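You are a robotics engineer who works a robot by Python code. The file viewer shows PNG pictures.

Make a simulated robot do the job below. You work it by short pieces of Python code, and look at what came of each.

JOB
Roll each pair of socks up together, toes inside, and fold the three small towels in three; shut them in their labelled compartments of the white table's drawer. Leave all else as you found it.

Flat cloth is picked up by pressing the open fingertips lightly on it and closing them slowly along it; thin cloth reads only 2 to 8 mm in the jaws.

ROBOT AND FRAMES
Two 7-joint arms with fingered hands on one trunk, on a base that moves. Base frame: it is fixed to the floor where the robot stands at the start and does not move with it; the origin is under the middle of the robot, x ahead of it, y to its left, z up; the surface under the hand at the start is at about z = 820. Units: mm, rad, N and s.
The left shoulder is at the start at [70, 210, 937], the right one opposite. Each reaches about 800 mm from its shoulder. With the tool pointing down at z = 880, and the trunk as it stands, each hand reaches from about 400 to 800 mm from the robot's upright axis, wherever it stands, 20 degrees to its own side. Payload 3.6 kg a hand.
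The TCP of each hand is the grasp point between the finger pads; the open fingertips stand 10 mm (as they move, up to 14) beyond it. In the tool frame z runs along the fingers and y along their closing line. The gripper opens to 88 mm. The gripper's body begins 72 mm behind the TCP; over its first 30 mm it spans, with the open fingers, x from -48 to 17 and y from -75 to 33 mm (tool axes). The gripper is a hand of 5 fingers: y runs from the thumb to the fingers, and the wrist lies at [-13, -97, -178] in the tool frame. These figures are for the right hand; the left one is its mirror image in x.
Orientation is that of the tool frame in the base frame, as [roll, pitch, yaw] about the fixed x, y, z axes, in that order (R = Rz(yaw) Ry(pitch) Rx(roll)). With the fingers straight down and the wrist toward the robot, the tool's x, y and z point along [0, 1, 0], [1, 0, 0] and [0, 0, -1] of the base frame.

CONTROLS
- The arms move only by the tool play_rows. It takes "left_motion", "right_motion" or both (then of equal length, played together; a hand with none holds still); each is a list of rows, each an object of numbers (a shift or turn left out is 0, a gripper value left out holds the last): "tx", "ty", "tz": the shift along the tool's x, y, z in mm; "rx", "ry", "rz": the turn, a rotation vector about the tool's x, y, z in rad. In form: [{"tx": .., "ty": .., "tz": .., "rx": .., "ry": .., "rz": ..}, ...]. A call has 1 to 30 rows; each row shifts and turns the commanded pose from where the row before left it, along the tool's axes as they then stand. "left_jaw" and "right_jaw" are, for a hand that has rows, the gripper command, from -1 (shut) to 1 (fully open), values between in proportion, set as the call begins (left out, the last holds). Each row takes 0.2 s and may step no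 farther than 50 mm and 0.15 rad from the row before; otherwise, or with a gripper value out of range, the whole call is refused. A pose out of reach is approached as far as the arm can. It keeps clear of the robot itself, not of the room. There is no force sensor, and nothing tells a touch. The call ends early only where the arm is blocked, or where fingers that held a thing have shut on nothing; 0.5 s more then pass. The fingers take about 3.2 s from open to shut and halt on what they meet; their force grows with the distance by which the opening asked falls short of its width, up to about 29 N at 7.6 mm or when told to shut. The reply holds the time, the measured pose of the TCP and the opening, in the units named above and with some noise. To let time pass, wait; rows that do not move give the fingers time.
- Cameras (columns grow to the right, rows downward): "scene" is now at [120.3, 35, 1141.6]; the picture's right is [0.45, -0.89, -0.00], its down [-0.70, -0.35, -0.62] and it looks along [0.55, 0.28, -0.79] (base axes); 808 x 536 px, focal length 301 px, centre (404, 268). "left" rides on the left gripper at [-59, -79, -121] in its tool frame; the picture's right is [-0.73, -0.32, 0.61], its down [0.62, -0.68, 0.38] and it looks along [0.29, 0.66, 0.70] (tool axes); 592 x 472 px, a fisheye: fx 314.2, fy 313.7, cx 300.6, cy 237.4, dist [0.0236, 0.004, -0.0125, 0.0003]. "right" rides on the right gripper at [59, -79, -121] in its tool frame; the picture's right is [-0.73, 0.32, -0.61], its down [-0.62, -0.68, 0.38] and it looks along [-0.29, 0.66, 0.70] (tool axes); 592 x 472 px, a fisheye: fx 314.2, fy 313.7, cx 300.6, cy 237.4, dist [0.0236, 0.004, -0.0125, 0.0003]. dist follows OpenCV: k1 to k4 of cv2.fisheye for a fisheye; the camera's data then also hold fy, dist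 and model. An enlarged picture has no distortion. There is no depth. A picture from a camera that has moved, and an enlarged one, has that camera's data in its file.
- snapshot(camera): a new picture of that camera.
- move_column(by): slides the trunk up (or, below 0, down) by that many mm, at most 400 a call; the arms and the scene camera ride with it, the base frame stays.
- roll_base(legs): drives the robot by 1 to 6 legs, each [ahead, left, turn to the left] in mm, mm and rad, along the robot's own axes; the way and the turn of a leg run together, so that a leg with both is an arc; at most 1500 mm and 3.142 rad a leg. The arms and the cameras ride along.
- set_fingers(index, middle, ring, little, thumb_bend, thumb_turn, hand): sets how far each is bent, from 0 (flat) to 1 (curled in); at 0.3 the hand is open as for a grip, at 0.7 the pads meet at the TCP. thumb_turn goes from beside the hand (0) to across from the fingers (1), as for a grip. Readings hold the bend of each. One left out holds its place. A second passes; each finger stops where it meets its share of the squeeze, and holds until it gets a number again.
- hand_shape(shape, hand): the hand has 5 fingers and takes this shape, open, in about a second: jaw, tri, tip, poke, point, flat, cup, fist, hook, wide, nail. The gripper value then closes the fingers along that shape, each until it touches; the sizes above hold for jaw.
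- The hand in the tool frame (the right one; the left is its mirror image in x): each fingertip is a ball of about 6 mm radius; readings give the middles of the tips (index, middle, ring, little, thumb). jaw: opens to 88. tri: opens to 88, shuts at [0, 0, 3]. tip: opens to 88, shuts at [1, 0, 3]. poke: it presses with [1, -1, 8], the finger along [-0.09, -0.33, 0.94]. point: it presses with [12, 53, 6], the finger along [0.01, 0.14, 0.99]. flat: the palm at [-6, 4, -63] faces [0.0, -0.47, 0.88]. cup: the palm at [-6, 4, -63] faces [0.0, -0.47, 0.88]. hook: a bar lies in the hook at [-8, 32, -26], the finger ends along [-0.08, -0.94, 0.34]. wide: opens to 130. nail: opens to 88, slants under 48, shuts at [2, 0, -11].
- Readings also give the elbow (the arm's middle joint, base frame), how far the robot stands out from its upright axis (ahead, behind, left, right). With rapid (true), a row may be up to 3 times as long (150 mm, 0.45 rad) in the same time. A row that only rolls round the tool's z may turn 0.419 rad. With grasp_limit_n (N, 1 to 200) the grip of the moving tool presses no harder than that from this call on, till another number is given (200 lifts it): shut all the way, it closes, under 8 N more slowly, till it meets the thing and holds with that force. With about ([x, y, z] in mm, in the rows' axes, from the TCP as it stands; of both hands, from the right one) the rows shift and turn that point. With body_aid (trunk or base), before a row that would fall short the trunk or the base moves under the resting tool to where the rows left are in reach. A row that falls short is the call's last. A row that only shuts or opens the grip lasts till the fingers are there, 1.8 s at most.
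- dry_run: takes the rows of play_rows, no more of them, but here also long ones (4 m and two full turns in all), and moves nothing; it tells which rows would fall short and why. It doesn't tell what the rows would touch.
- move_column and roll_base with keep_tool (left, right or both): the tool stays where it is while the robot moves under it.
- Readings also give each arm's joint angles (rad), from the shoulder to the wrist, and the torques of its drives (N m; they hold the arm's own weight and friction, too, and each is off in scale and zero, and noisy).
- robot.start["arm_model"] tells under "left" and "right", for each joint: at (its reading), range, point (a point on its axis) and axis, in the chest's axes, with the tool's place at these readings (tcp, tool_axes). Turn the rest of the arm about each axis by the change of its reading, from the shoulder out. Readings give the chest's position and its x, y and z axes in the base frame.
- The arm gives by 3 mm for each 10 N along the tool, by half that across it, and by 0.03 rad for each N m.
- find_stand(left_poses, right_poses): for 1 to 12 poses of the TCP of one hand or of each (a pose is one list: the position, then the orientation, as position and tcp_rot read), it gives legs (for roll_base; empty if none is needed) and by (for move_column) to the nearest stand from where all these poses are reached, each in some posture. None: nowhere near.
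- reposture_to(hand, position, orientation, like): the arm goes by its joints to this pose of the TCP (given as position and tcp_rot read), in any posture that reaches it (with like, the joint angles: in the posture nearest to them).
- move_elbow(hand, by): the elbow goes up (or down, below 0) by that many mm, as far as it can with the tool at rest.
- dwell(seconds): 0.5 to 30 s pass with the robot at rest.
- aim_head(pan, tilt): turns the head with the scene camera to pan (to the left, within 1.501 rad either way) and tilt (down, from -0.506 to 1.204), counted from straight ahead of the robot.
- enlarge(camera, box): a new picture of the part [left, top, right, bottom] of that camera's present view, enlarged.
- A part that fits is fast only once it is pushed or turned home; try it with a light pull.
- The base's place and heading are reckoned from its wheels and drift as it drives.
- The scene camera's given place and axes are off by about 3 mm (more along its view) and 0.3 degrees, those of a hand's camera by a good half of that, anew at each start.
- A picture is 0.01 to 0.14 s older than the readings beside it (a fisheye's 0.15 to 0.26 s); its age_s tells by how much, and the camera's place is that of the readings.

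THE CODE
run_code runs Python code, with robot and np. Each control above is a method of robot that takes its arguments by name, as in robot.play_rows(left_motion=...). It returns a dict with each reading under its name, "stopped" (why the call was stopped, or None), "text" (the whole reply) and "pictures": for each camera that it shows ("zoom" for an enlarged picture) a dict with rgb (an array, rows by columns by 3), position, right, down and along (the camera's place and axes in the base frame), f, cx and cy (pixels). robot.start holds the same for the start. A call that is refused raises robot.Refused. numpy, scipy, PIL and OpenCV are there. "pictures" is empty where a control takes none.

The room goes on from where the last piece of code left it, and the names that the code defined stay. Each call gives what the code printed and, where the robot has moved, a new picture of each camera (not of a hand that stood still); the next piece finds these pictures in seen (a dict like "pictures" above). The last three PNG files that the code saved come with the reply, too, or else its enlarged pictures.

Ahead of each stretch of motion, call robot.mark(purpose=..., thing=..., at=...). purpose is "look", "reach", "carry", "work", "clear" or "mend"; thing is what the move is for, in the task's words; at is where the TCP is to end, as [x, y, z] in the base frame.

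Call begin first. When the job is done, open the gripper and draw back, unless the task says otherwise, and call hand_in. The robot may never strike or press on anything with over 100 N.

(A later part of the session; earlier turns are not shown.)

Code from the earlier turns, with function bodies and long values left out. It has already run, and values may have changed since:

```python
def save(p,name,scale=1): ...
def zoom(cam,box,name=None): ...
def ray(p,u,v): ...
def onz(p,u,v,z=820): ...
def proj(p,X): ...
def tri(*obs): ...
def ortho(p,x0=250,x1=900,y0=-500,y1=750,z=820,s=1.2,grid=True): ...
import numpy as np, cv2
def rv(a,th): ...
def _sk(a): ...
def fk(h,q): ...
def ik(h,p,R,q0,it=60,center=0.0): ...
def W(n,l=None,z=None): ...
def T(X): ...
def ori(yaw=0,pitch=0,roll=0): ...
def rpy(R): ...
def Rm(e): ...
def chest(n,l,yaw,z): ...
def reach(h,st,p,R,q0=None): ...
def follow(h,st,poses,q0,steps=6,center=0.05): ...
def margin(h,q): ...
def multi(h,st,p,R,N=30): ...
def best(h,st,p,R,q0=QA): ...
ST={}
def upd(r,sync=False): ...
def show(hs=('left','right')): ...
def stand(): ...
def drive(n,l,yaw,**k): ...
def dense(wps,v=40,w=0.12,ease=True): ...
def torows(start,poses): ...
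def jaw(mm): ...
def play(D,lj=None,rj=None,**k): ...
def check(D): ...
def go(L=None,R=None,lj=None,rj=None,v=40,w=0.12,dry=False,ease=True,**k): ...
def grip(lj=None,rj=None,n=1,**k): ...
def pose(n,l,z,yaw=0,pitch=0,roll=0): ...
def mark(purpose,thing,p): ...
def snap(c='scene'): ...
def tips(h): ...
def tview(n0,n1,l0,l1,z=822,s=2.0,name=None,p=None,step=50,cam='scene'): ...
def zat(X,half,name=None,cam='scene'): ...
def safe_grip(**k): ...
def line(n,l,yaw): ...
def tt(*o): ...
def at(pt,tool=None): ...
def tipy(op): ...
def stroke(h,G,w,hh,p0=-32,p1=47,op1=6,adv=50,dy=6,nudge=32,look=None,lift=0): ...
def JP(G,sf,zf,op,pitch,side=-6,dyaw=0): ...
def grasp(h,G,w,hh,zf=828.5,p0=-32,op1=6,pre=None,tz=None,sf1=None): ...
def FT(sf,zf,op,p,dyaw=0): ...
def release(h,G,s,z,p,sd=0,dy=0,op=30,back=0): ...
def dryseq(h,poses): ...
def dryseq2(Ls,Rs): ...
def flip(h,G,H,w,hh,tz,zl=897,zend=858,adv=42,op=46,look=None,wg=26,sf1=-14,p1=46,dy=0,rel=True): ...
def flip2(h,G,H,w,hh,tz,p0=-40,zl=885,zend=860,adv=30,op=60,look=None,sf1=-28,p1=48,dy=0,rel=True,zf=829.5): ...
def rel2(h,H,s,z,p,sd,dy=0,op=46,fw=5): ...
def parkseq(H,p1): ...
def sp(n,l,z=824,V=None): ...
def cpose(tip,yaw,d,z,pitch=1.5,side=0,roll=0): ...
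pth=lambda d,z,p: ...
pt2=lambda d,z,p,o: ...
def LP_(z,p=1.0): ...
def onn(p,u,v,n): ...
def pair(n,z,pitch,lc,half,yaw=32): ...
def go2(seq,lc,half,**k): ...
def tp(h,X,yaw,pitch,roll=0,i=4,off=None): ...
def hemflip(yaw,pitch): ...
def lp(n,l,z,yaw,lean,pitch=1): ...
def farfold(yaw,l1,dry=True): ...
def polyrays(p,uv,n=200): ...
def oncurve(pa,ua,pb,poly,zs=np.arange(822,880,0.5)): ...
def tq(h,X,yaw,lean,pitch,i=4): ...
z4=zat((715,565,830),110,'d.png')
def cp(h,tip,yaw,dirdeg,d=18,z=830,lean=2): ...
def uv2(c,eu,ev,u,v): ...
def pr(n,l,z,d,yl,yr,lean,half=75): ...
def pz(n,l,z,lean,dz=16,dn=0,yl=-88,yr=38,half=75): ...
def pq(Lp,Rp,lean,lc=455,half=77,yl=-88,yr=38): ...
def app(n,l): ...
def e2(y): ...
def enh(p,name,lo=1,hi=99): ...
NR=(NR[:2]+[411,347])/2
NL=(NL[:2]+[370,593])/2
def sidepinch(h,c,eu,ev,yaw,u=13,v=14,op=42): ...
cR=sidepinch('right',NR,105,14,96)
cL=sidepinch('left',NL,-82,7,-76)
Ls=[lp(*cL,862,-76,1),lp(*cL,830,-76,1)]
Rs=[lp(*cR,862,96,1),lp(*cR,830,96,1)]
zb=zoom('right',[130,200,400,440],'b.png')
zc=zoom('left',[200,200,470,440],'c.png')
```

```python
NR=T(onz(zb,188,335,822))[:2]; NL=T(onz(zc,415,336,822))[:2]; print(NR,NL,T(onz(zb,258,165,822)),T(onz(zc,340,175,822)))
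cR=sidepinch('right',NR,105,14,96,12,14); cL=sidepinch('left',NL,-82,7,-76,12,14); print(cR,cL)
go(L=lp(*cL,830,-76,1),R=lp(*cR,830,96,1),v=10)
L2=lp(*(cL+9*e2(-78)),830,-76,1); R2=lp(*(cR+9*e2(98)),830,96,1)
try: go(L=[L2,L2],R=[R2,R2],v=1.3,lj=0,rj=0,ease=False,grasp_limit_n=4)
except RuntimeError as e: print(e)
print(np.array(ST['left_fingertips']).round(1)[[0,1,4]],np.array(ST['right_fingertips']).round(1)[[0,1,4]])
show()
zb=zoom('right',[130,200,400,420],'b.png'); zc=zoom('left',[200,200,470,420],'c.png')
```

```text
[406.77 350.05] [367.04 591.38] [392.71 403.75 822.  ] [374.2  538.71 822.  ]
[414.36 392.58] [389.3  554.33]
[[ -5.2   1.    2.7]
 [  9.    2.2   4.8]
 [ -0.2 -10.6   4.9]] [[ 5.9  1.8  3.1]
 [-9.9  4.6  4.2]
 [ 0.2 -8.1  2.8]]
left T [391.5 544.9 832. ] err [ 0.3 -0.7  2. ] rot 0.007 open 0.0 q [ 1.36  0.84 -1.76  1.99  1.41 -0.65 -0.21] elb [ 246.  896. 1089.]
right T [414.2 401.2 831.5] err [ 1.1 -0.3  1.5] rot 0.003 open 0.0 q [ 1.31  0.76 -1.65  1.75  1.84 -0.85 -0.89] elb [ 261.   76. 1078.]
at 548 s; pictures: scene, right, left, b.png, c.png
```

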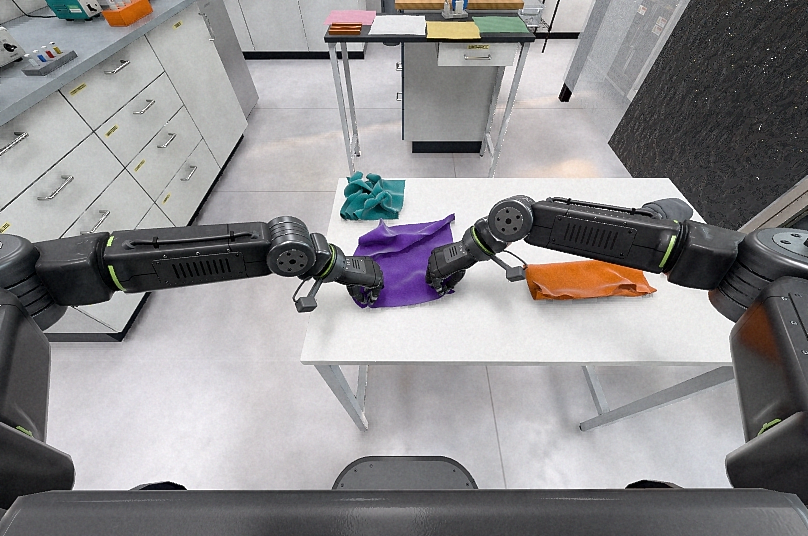

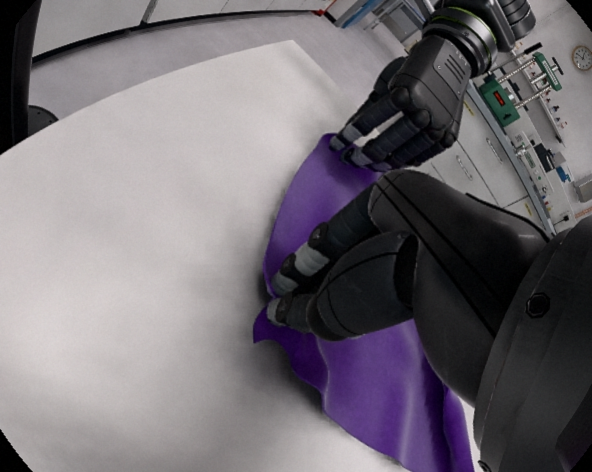

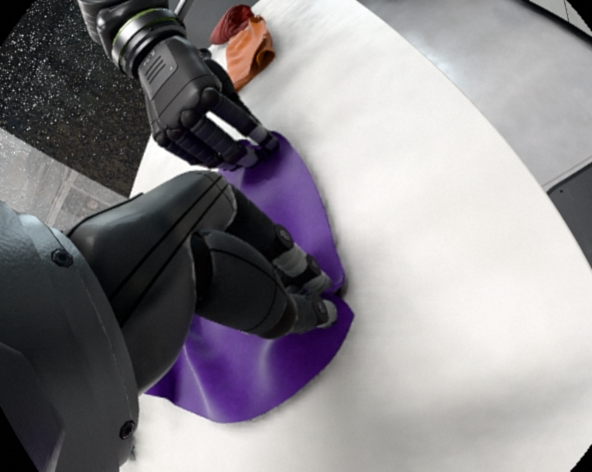

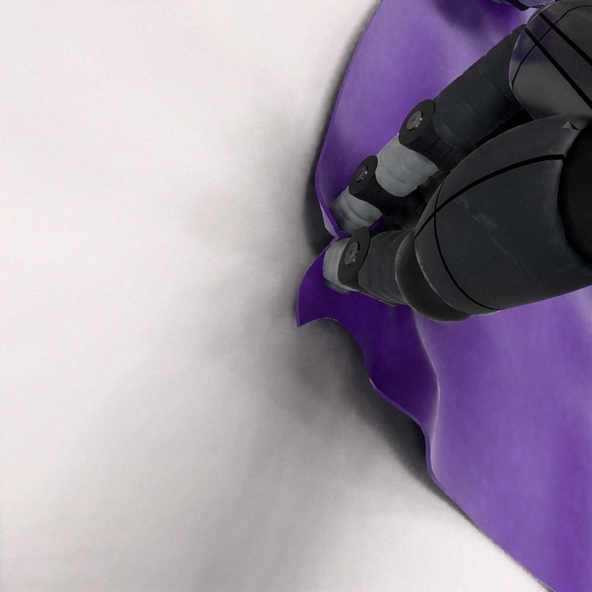

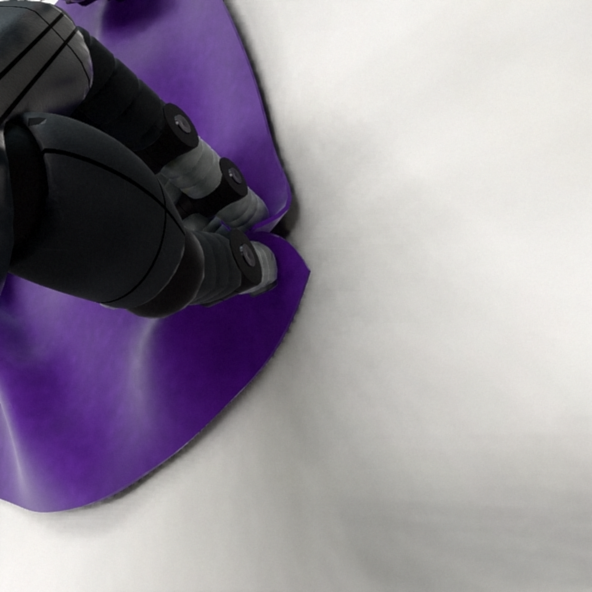

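```python
def ps_(n,z,lean,lc=478,half=75,dn=0,yaw=84,dz=0):
    return lp(n+dn/2,lc+half,z+dz/2,-yaw,lean),lp(n-dn/2,lc-half,z-dz/2,yaw,lean)
def gos(S,**k): return go(L=[s[0] for s in S],R=[s[1] for s in S],**k)
S=[(lp(385,547,860,-78,0),lp(400,400,860,92,0)),ps_(358,915,-2,476,75,-4,yaw=86),ps_(348,985,-5)]
if gos(S,v=20,dry=True):
    mark('work','purple towel: lift the near edge',S[-1][1])
    gos(S,v=[14,20,20]); show()
    print(ST['left_fingertips'][4],ST['right_fingertips'][4])
    zb=zoom('right',[60,150,420,470],'b.png'); zc=zoom('left',[180,150,540,470],'c.png')
```

```text
10 rows ok
left T [347.8 552.8 984.9] err [-0.2 -0.2 -0.1] rot 0.005 open 0.0 q [ 1.64  0.93 -1.59  2.15  1.89 -0.97 -0.31] elb [ 231.  916. 1158.]
right T [348.7 402.8 984.2] err [ 0.7 -0.2 -0.8] rot 0.003 open 0.0 q [ 1.62  0.92 -1.57  2.14  1.88 -0.98 -0.3 ] elb [ 236.   39. 1153.]
[0.0, -9.6, 4.1] [0.2, -8.1, 2.8]
at 551 s; pictures: scene, right, left, b.png, c.png
```

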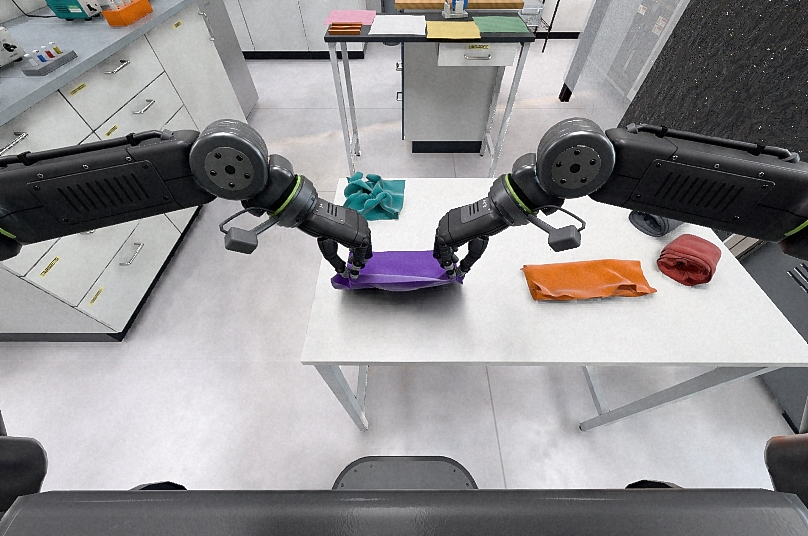

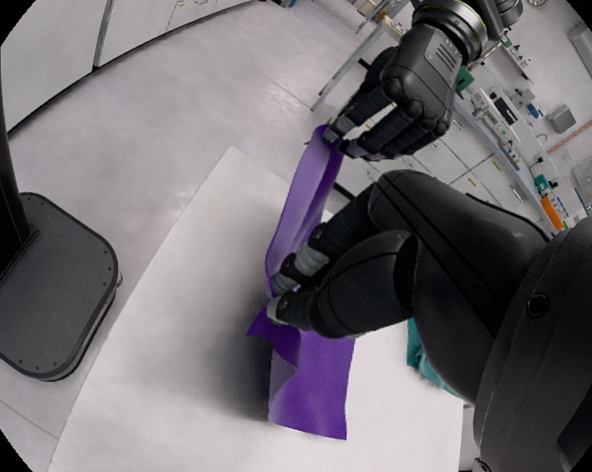

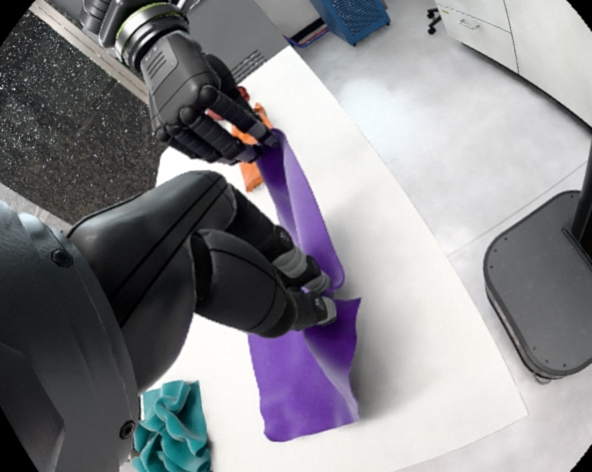

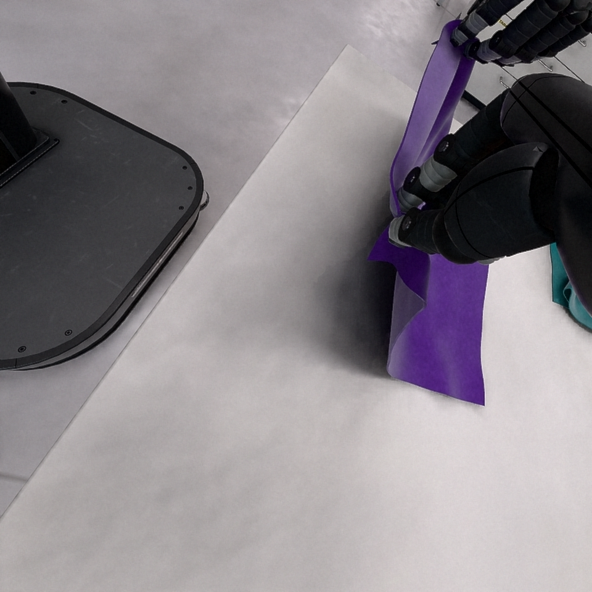

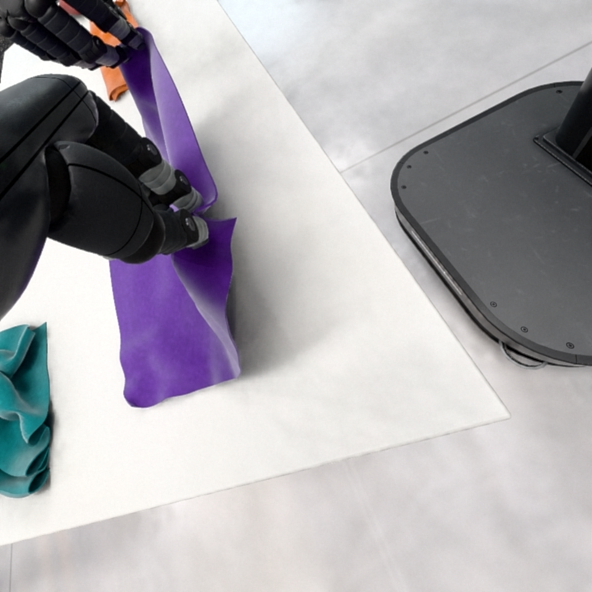

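```python
print('FR',T(onz(zb,485,405,822)),'FL',T(onz(zc,130,406,824)),T(onz(zc,112,265,822)),T(onz(zc,121,350,822)),'side',T(onz(zc,200,390,822)))
print('footR',T(onz(zb,390,375,830)),'footL',T(onz(zc,240,376,830)))
print('mid',T(onz(seen['scene'],400,251,822)),T(onz(seen['scene'],425,251,822)))
z5=zoom('left',[230,360,370,465],'c.png')
```

```text
FR [542.01 367.58 822.  ] FL [520.18 596.   824.  ] [520.44 467.82 822.  ] [523.5 551.5 822. ] side [451.   602.26 822.  ]
footR [438.21 362.06 830.  ] footL [411.16 603.35 830.  ]
mid [528.47 485.87 822.  ] [528.59 428.93 822.  ]
at 551 s; pictures: c.png
```

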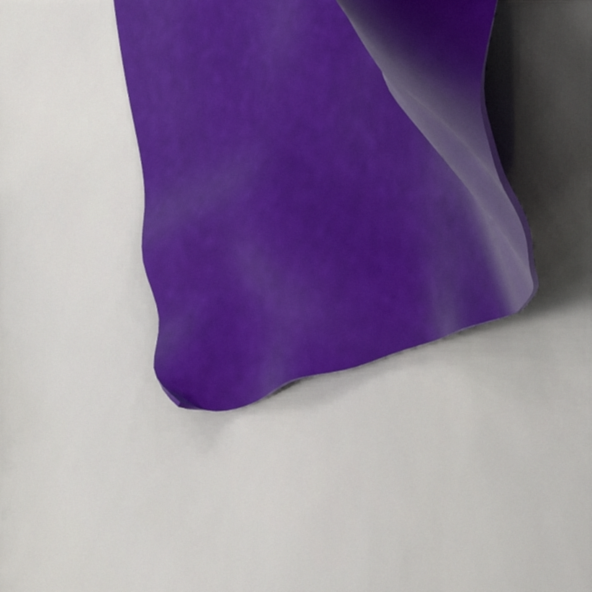

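```python
mark('carry','purple towel',W(285,403,1015))
drive(-105,477,0); print(stand())
S=[ps_(285,1015,-5,478,75,8)]
gos(S,v=16); show()
zb=zoom('right',[60,150,420,470],'b.png'); zc=zoom('left',[180,150,540,470],'c.png')
```

```text
(np.float64(-109.65021961032815), np.float64(475.5992318532556), np.float64(-0.2750197416627967), 1142.8)
left T [ 287.8  553.1 1015. ] err [-1.2  0.1  0. ] rot 0.003 open 0.0 q [ 1.69  0.93 -1.54  2.12  1.96 -1.03 -0.31] elb [ 169.  913. 1168.]
right T [ 280.   403.4 1015.3] err [-1.   0.4  0.3] rot 0.004 open 0.0 q [ 1.67  0.91 -1.52  2.14  1.94 -1.03 -0.26] elb [ 169.   39. 1165.]
at 554 s; pictures: scene, right, left, b.png, c.png
```

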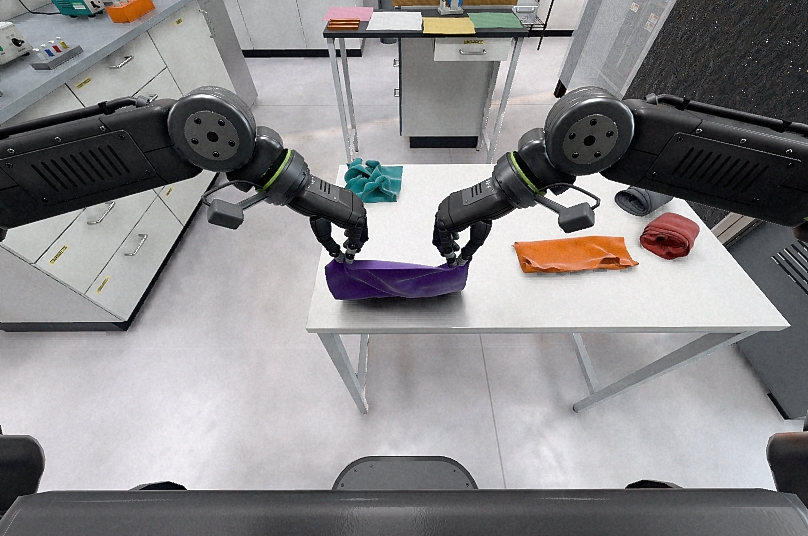

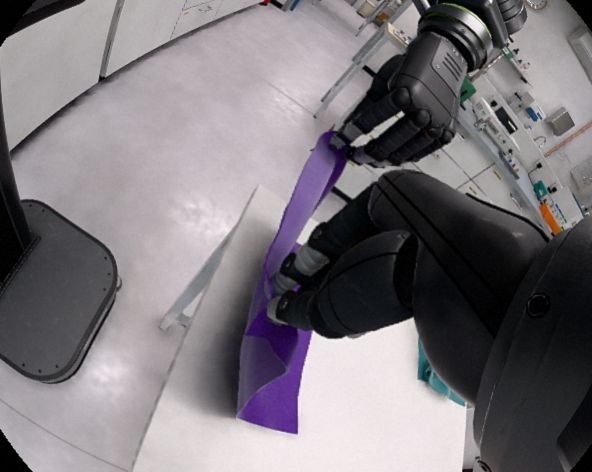

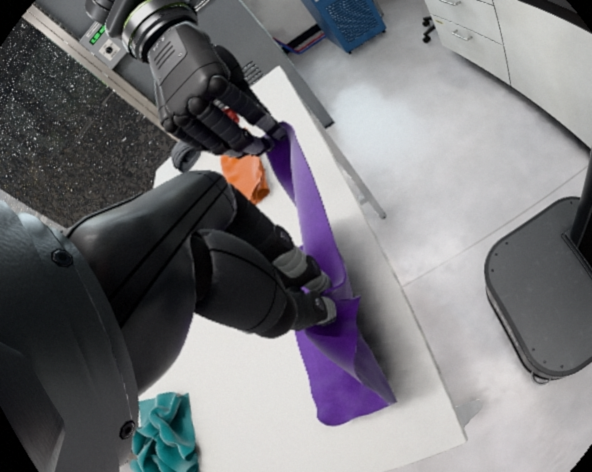

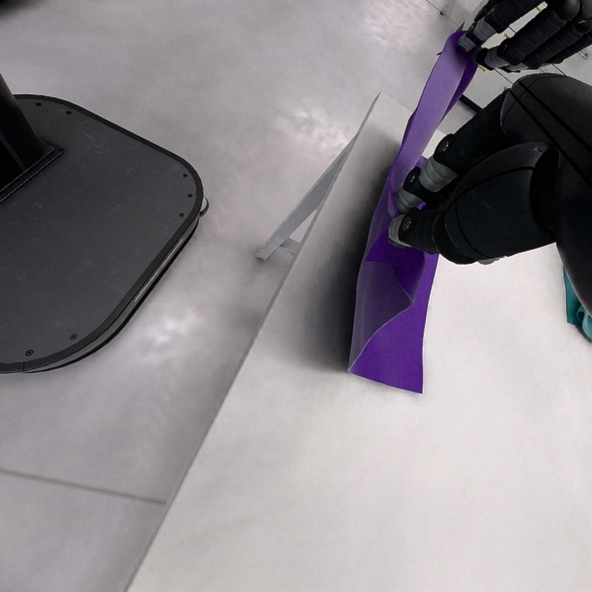

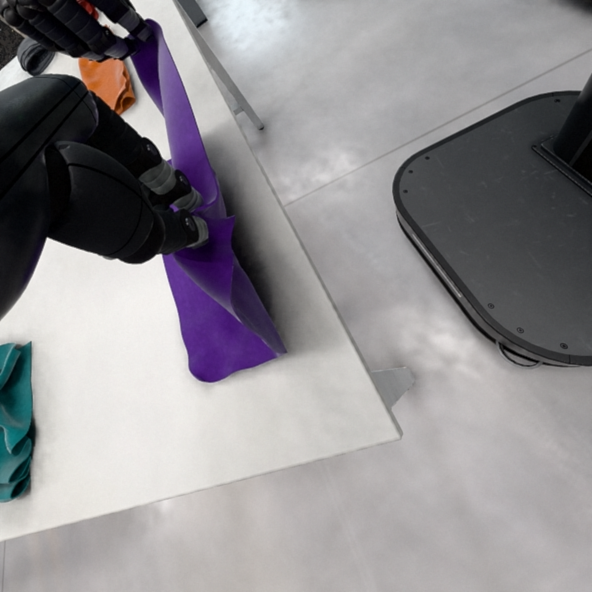

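```python
print('FR',T(onz(zb,422,393,822)),'mid',T(onz(zb,432,290,822)),T(onz(zb,437,258,822)),'FL',T(onz(zc,195,378,824)),T(onz(zc,164,265,822)),T(onz(zc,180,325,822)))
print('footR',T(onz(zb,349,372,830)),'footL',T(onz(zc,286,352,830)))
print('foot scene',[T(onz(seen['scene'],u,v,828)).round() for u,v in((336,299),(400,298),(462,291))])
print('table front',T(onz(seen['scene'],400,327,820.5)),T(onz(zb,230,385,820.5)),T(onz(zc,340,320,820.5)))
```

```text
FR [425.66 362.54 822.  ] mid [412.9  450.95 822.  ] [410.38 485.97 822.  ] FL [406.95 590.44 824.  ] [412.2  482.29 822.  ] [410.28 544.92 822.  ]
footR [348.4  358.03 830.  ] footL [319.05 596.4  830.  ]
foot scene [array([333., 609., 828.]), array([335., 481., 828.]), array([351., 355., 828.])]
table front [274.98 481.32 820.5 ] [269.15 328.21 820.5 ] [271.63 588.12 820.5 ]
at 554 s; pictures: none, as the robot has not moved
```

```python
S=[ps_(308,1007,-6,478,75,0),ps_(361,975,-8,478,75,-5),ps_(401,931,-6,478,75,-8),ps_(392,901,-2,478,75,-8)]
if gos(S,v=18,dry=True):
    mark('work','purple towel: first fold',S[-1][1])
    gos(S,v=17); show()
    tv=tview(270,520,300,680,s=2.1,name='t.png',step=25)
    zb=zoom('right',[130,190,420,470],'b.png'); zc=zoom('left',[180,190,470,470],'c.png')
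```

```text
12 rows ok
left T [387.  552.7 901.9] err [-1.  -0.3  0.9] rot 0.003 open 0.0 q [ 1.48  0.76 -1.64  1.72  1.9  -0.91 -0.65] elb [ 205.  875. 1117.]
right T [395.5 402.9 901.6] err [-0.5 -0.1  0.6] rot 0.003 open 0.0 q [ 1.46  0.72 -1.61  1.66  1.89 -0.93 -0.67] elb [ 208.   83. 1111.]
at 557 s; pictures: scene, right, left, t.png, b.png, c.png
```

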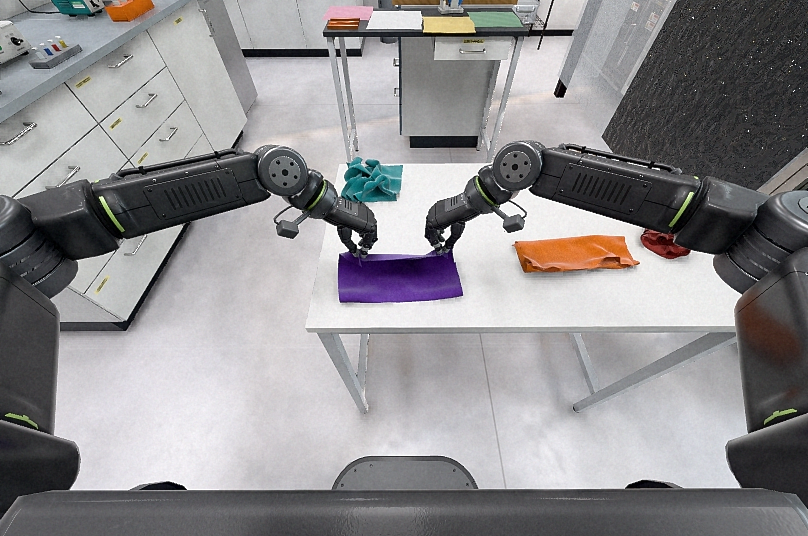

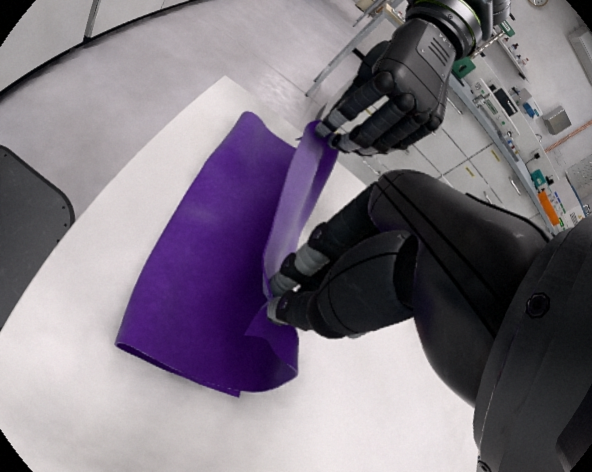

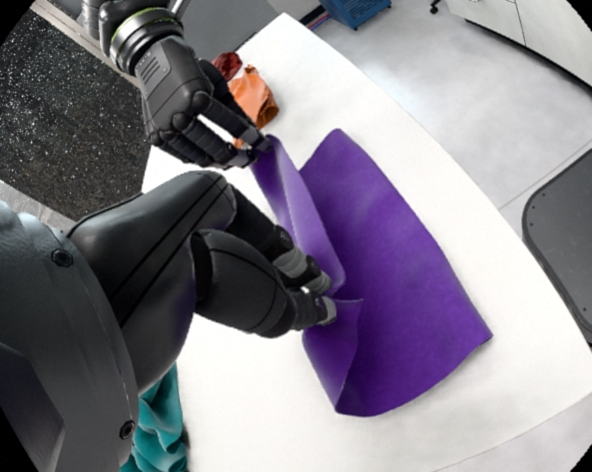

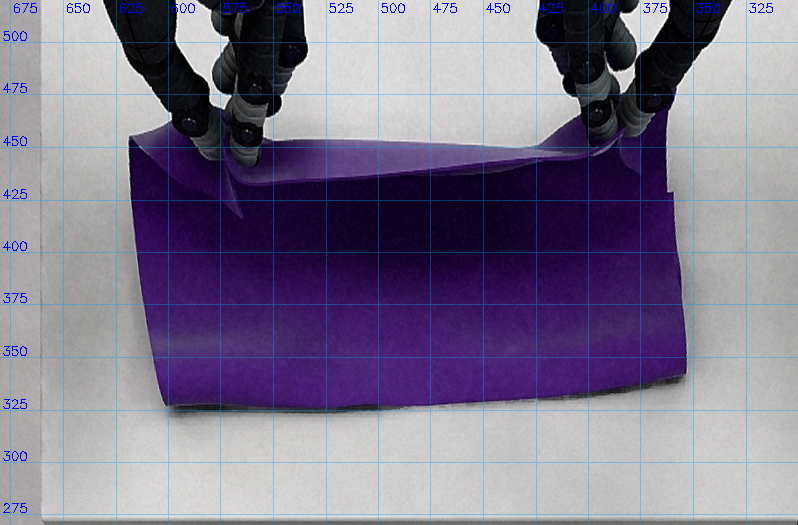

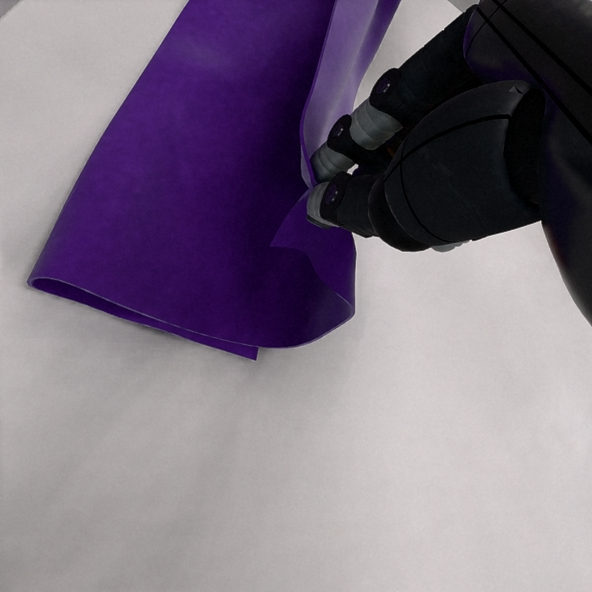

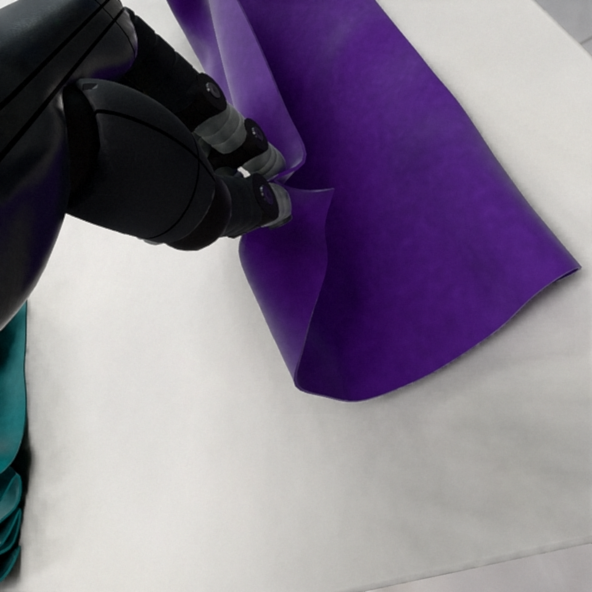

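```python
S=[ps_(363,871,0,478,75,-10),ps_(346,850,1,478,75,-11)]
mark('work','purple towel: second fold',S[-1][1])
gos(S,v=13); show()
tv=tview(270,520,300,680,s=2.1,name='t.png',step=25)
zb=zoom('right',[130,190,420,470],'b.png'); zc=zoom('left',[180,190,470,470],'c.png')
```

```text
left T [339.1 553.3 850.8] err [-1.4  0.3  0.8] rot 0.004 open 0.0 q [ 1.4   0.85 -1.72  1.92  1.67 -0.74 -0.52] elb [ 185.  895. 1097.]
right T [350.4 402.9 850.4] err [-1.1 -0.1  0.4] rot 0.002 open 0.0 q [ 1.37  0.8  -1.68  1.86  1.68 -0.76 -0.55] elb [ 189.   64. 1091.]
at 559 s; pictures: scene, right, left, t.png, b.png, c.png
```

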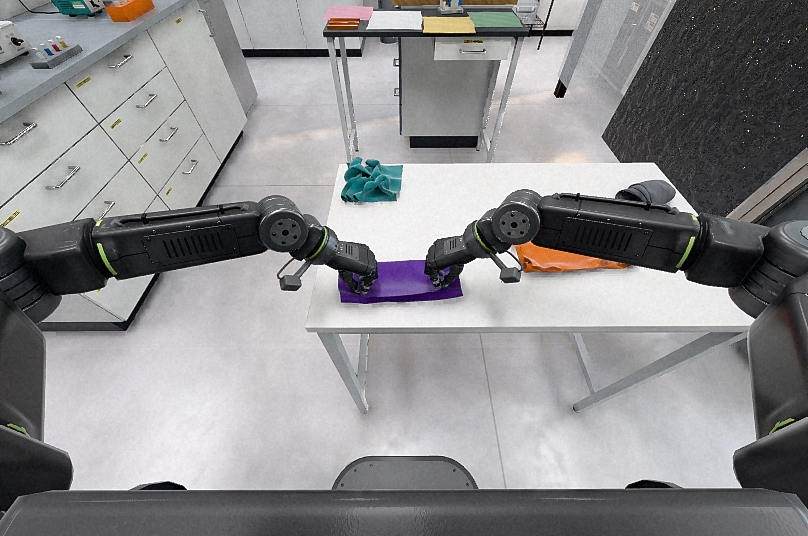

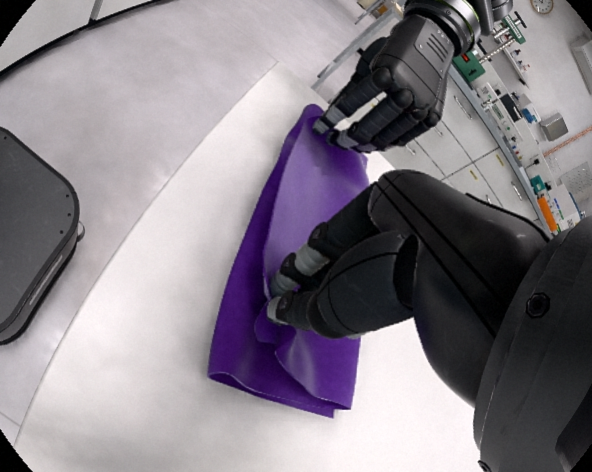

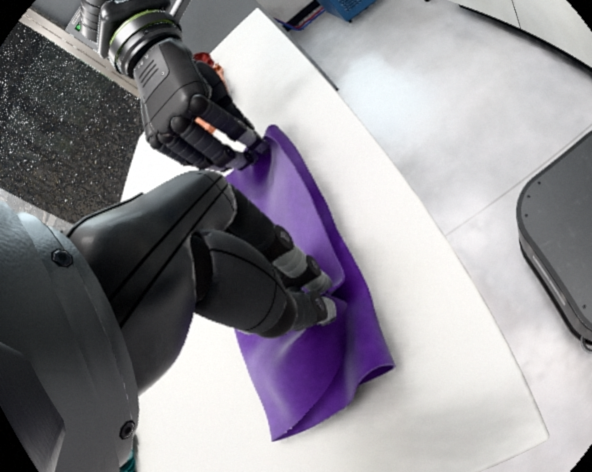

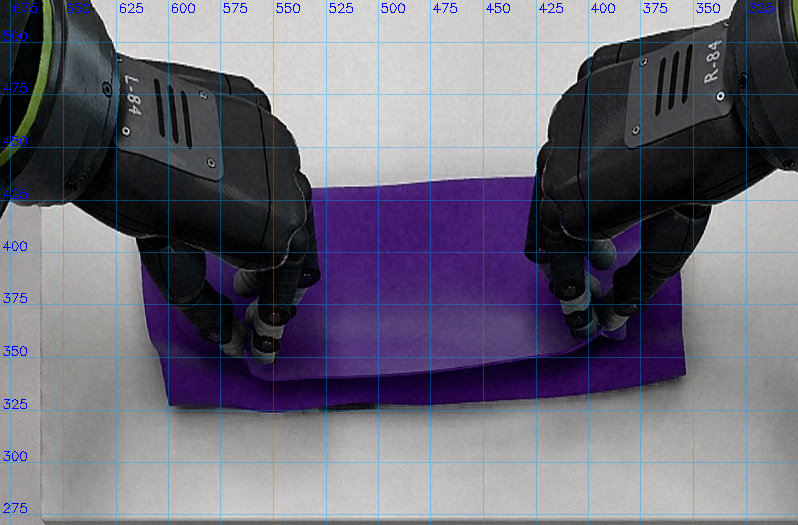

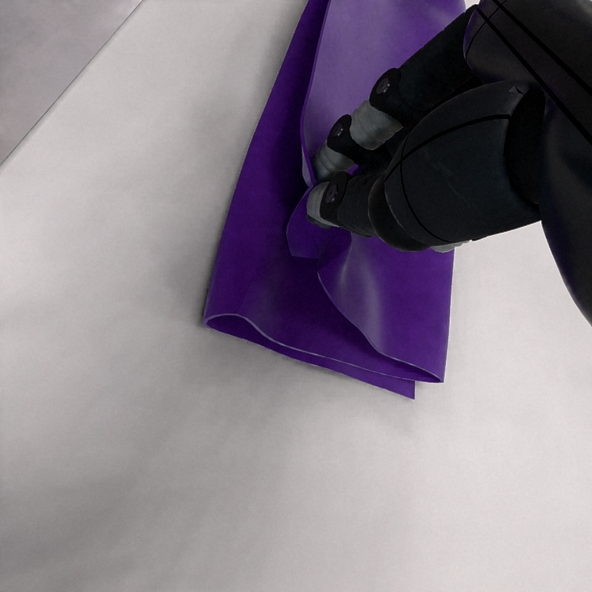

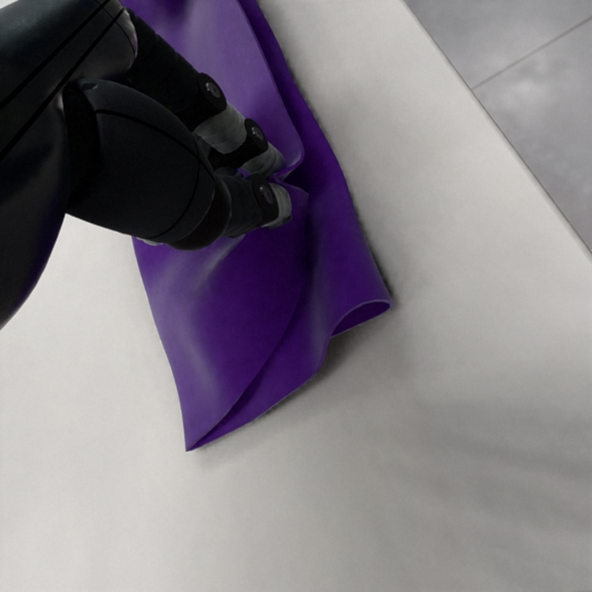

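```python
a=ps_(345,835,1,478,76,-11); b=ps_(344,834.5,1,478,92,-11)
mark('work','purple towel: spread the corners',b[1])
gos([a],v=8); show()
try: gos([b],v=2.2,lj=44,rj=44,ease=False)
except RuntimeError as e: print(e)
mark('clear','purple towel',lp(480,380,930,60,3))
go(L=[lp(340,572,860,-84,1),lp(470,640,940,-55,3)],R=[lp(351,384,860,84,1),lp(500,400,935,55,3)],v=[15,32])
tv=tview(270,520,300,680,s=2.1,name='t.png',step=25)
za=zat((375,478,830),105,'a.png')
```

```text
left T [338.6 554.4 835.8] err [-0.9  0.4  0.8] rot 0.006 open 0.0 q [ 1.36  0.84 -1.72  1.9   1.65 -0.72 -0.54] elb [ 184.  893. 1090.]
right T [349.6 402.2 835.5] err [-0.9  0.2  0.5] rot 0.002 open 0.0 q [ 1.34  0.79 -1.69  1.84  1.66 -0.74 -0.57] elb [ 187.   65. 1084.]
at 564 s; pictures: scene, right, left, t.png, a.png
```

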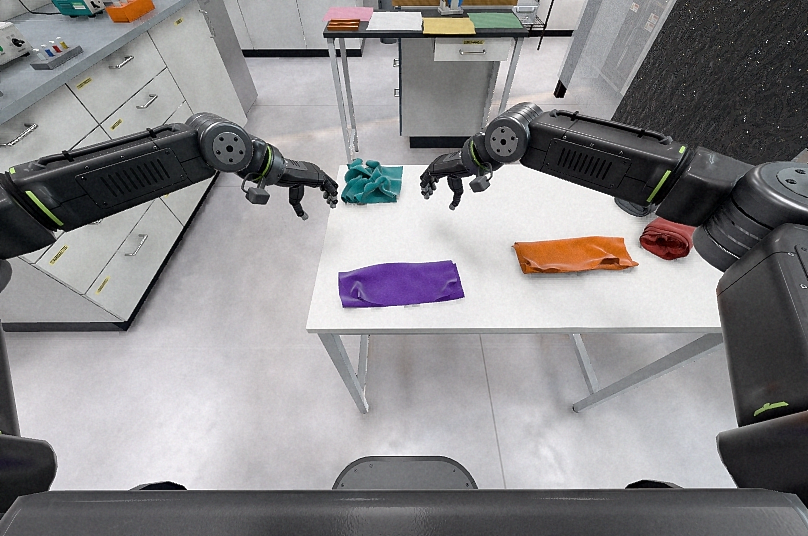

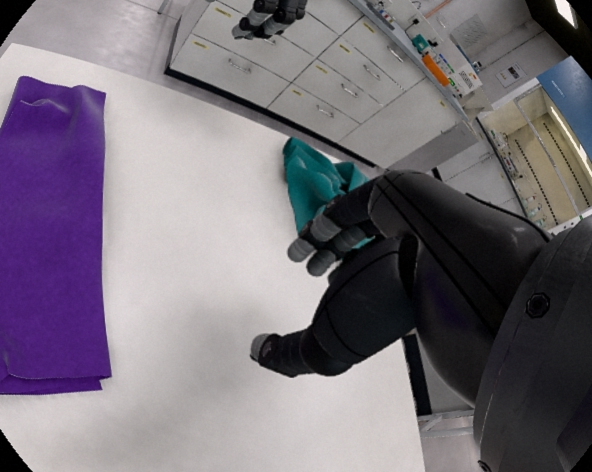

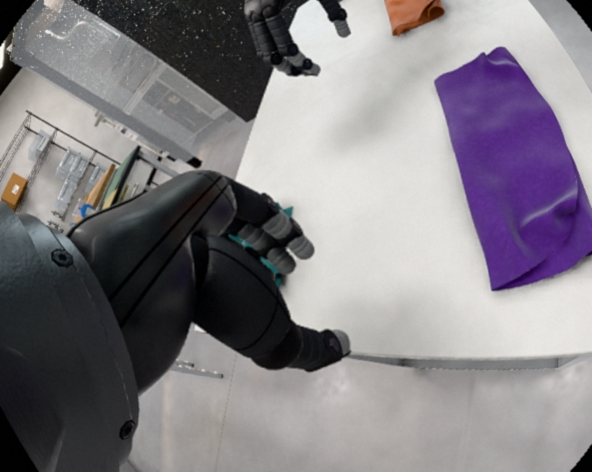

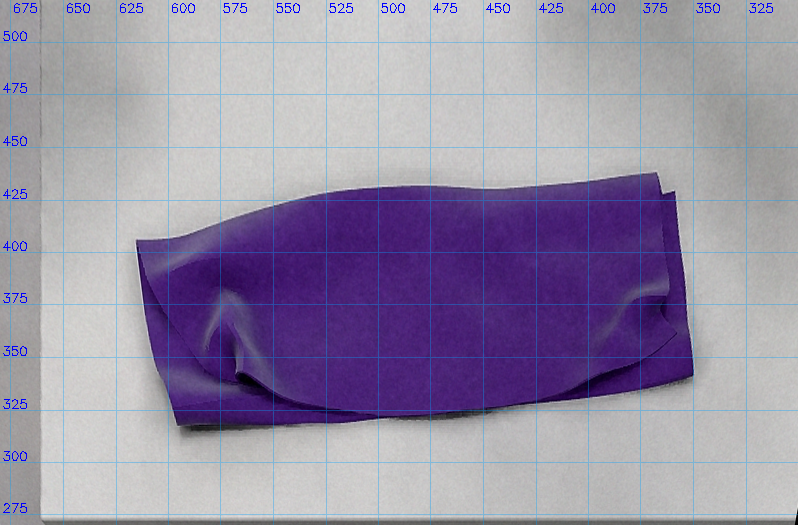

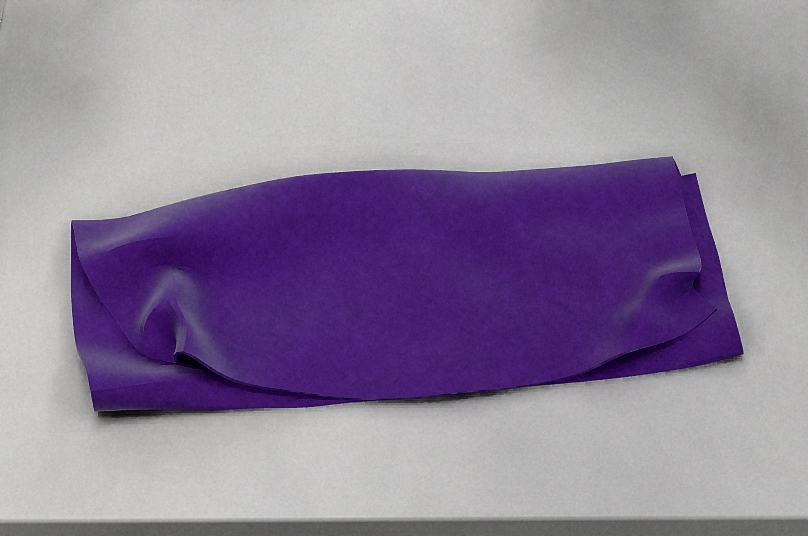

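```python
z1=zat((715,565,835),90,'a.png')
z2=zoom('right',[270,125,390,255],'b.png')
save(z4,'c.png')
```

```text
at 564 s; pictures: a.png, b.png, c.png
```

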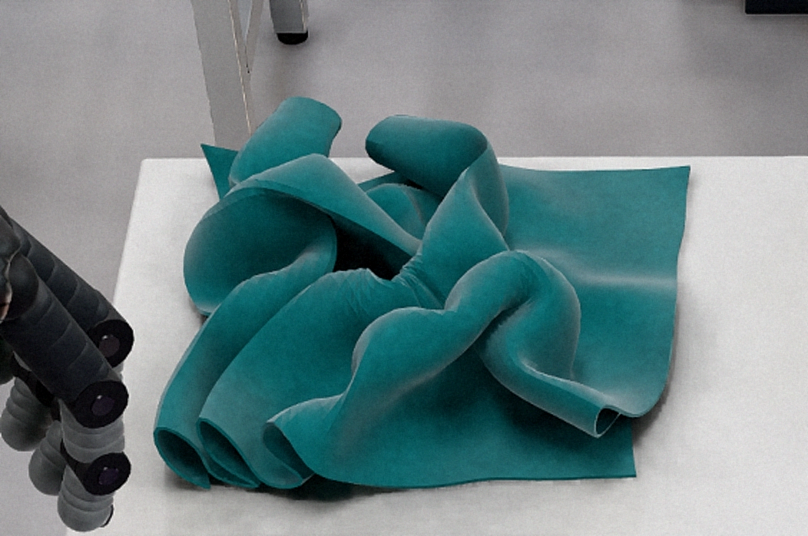

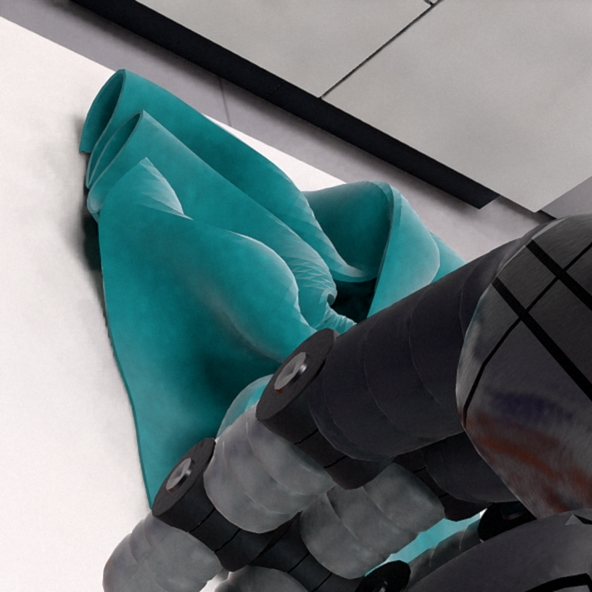

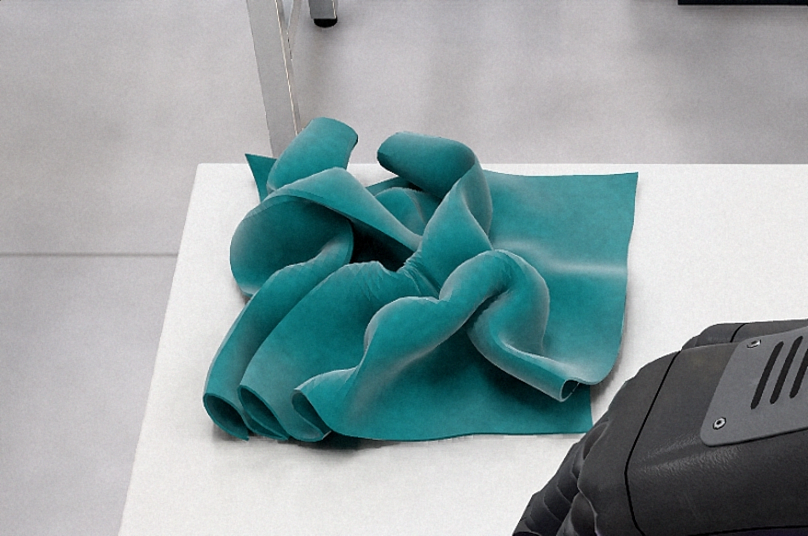

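```python
p=snap('scene'); C=T(p['position']); print(C)
for n in (300,320,340,380): print(n, C[2]-(C[2]-800)*(n-C[0])/(275-C[0]))
zoom('scene',[290,300,620,430],'a.png')
zoom('left',[330,330,592,440],'b.png')
```

```text
[  20.15  475.49 1347.1 ]
300 746.3317423614355
320 703.3971362505839
340 660.4625301397324
380 574.5933179180292
at 564 s; pictures: a.png, b.png
```

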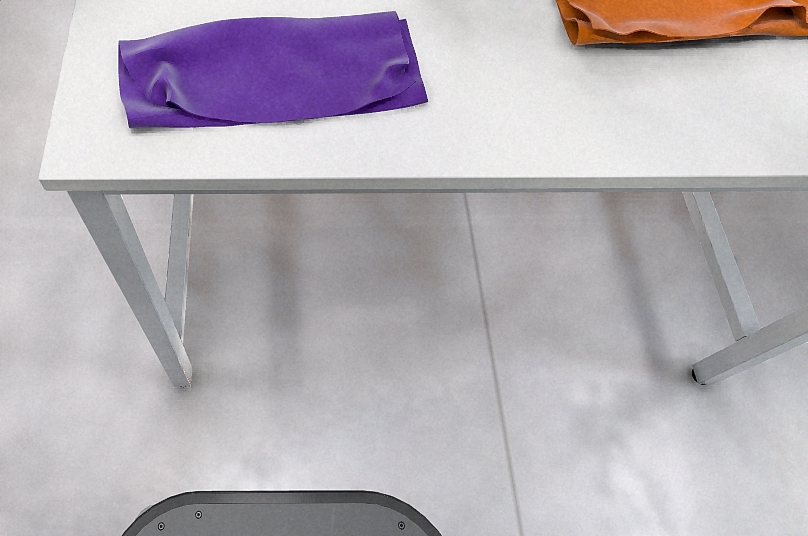

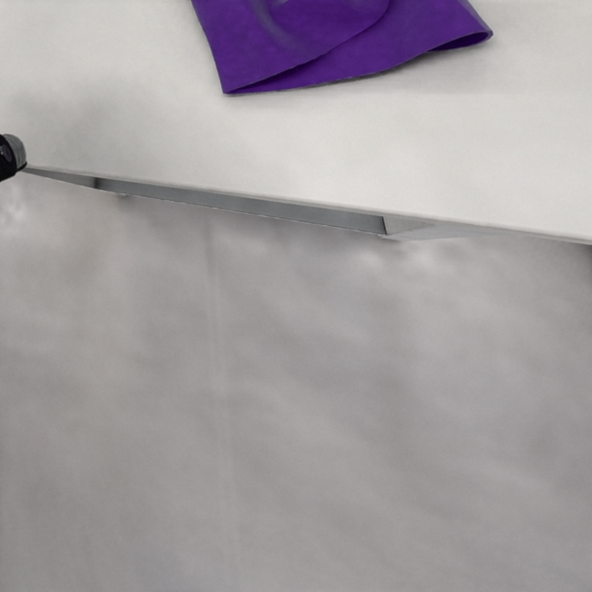

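```python
mark('reach','teal towel: near right corner',W(620,325,935))
drive(5,410,0); print(stand()); show()
z1=zat((700,560,835),100,'a.png')
z2=zoom('right',[150,100,400,330],'b.png')
```

```text
(np.float64(3.6832623571575205), np.float64(412.9480398045356), np.float64(-0.2750197416627967), 1144.4)
left T [582.5 575.8 940.3] err [0. 0. 0.] rot 0.000 open 44.1 q [ 1.57  0.9  -1.66  1.65  1.7  -0.8  -0.28] elb [ 290.  841. 1142.]
right T [613.7 335.2 935.5] err [0. 0. 0.] rot 0.000 open 44.1 q [ 1.54  0.62 -1.62  1.48  1.59 -0.8  -0.14] elb [ 342.   45. 1134.]
at 566 s; pictures: scene, right, left, a.png, b.png
```

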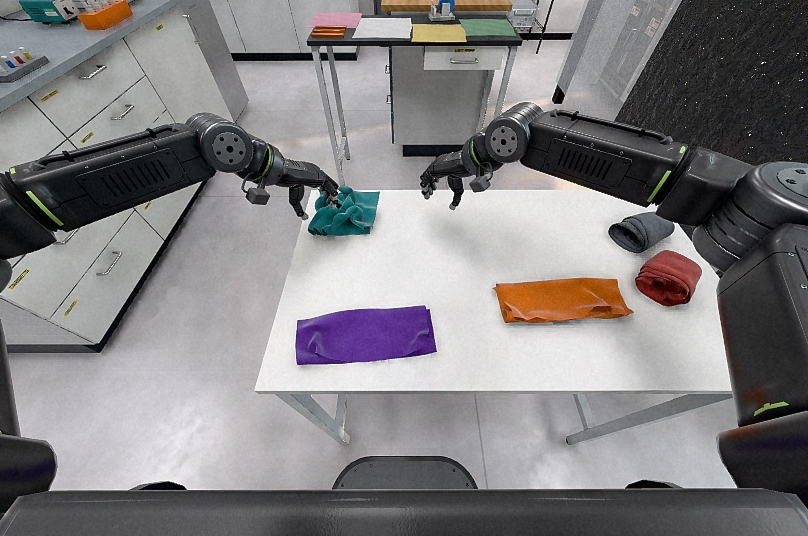

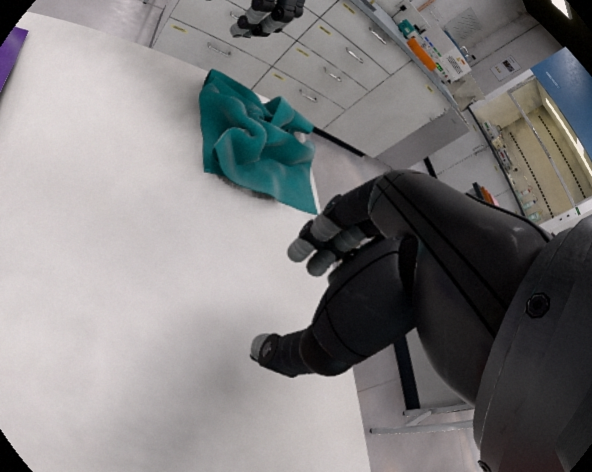

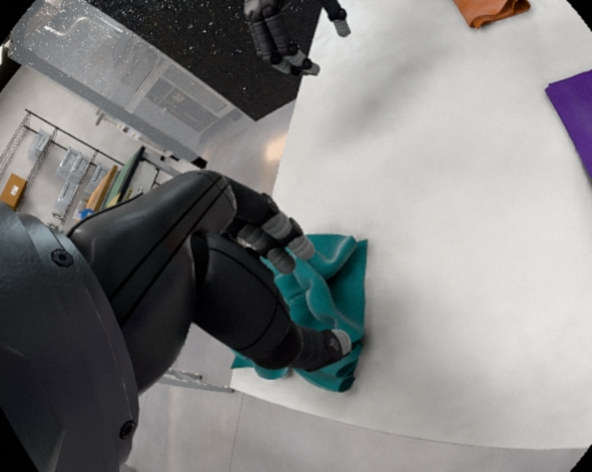

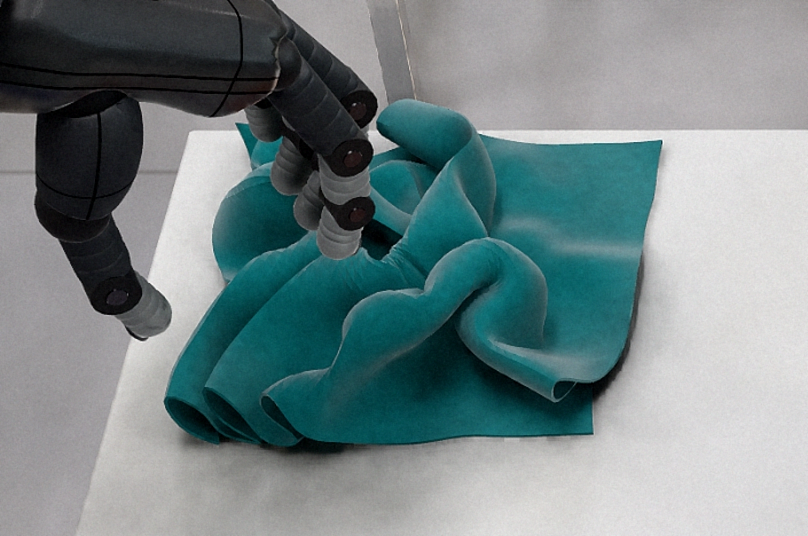

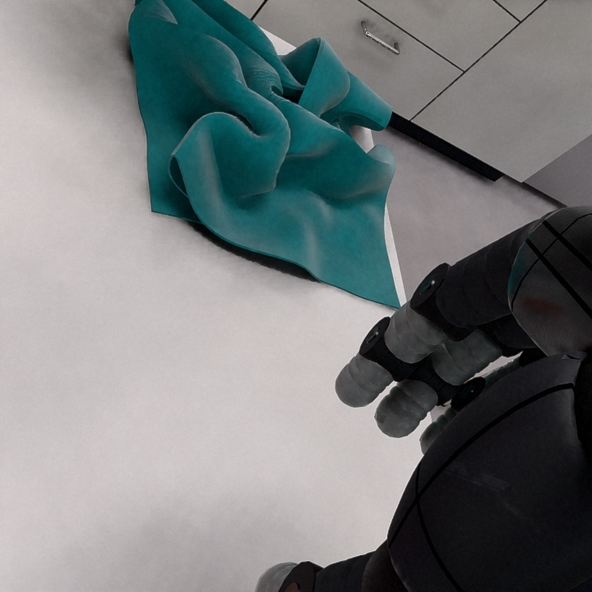

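```python
z3=zoom('left',[290,215,390,315],'c.png')
print('NR',tt((z1,593,433),(z2,151,211)),T(onz(z2,151,211,822)))
print('over',tt((z1,553,398),(z2,171,160)))
print('FR',tt((z1,662,141),(z2,400,307)))
for uv in[(147,140),(135,70)]: print(T(onz(z2,*uv,823)))
```

```text
NR (array([626.2, 487.6, 825.9]), [1.7, 1.7]) [626.48 489.13 822.  ]
over (array([625. , 499.8, 846. ]), [0.3, 0.3])
FR (array([777.1, 471.1, 828.6]), [2.4, 2.4])
[625.58 528.49 823.  ]
[620.95 570.01 823.  ]
at 566 s; pictures: c.png
```

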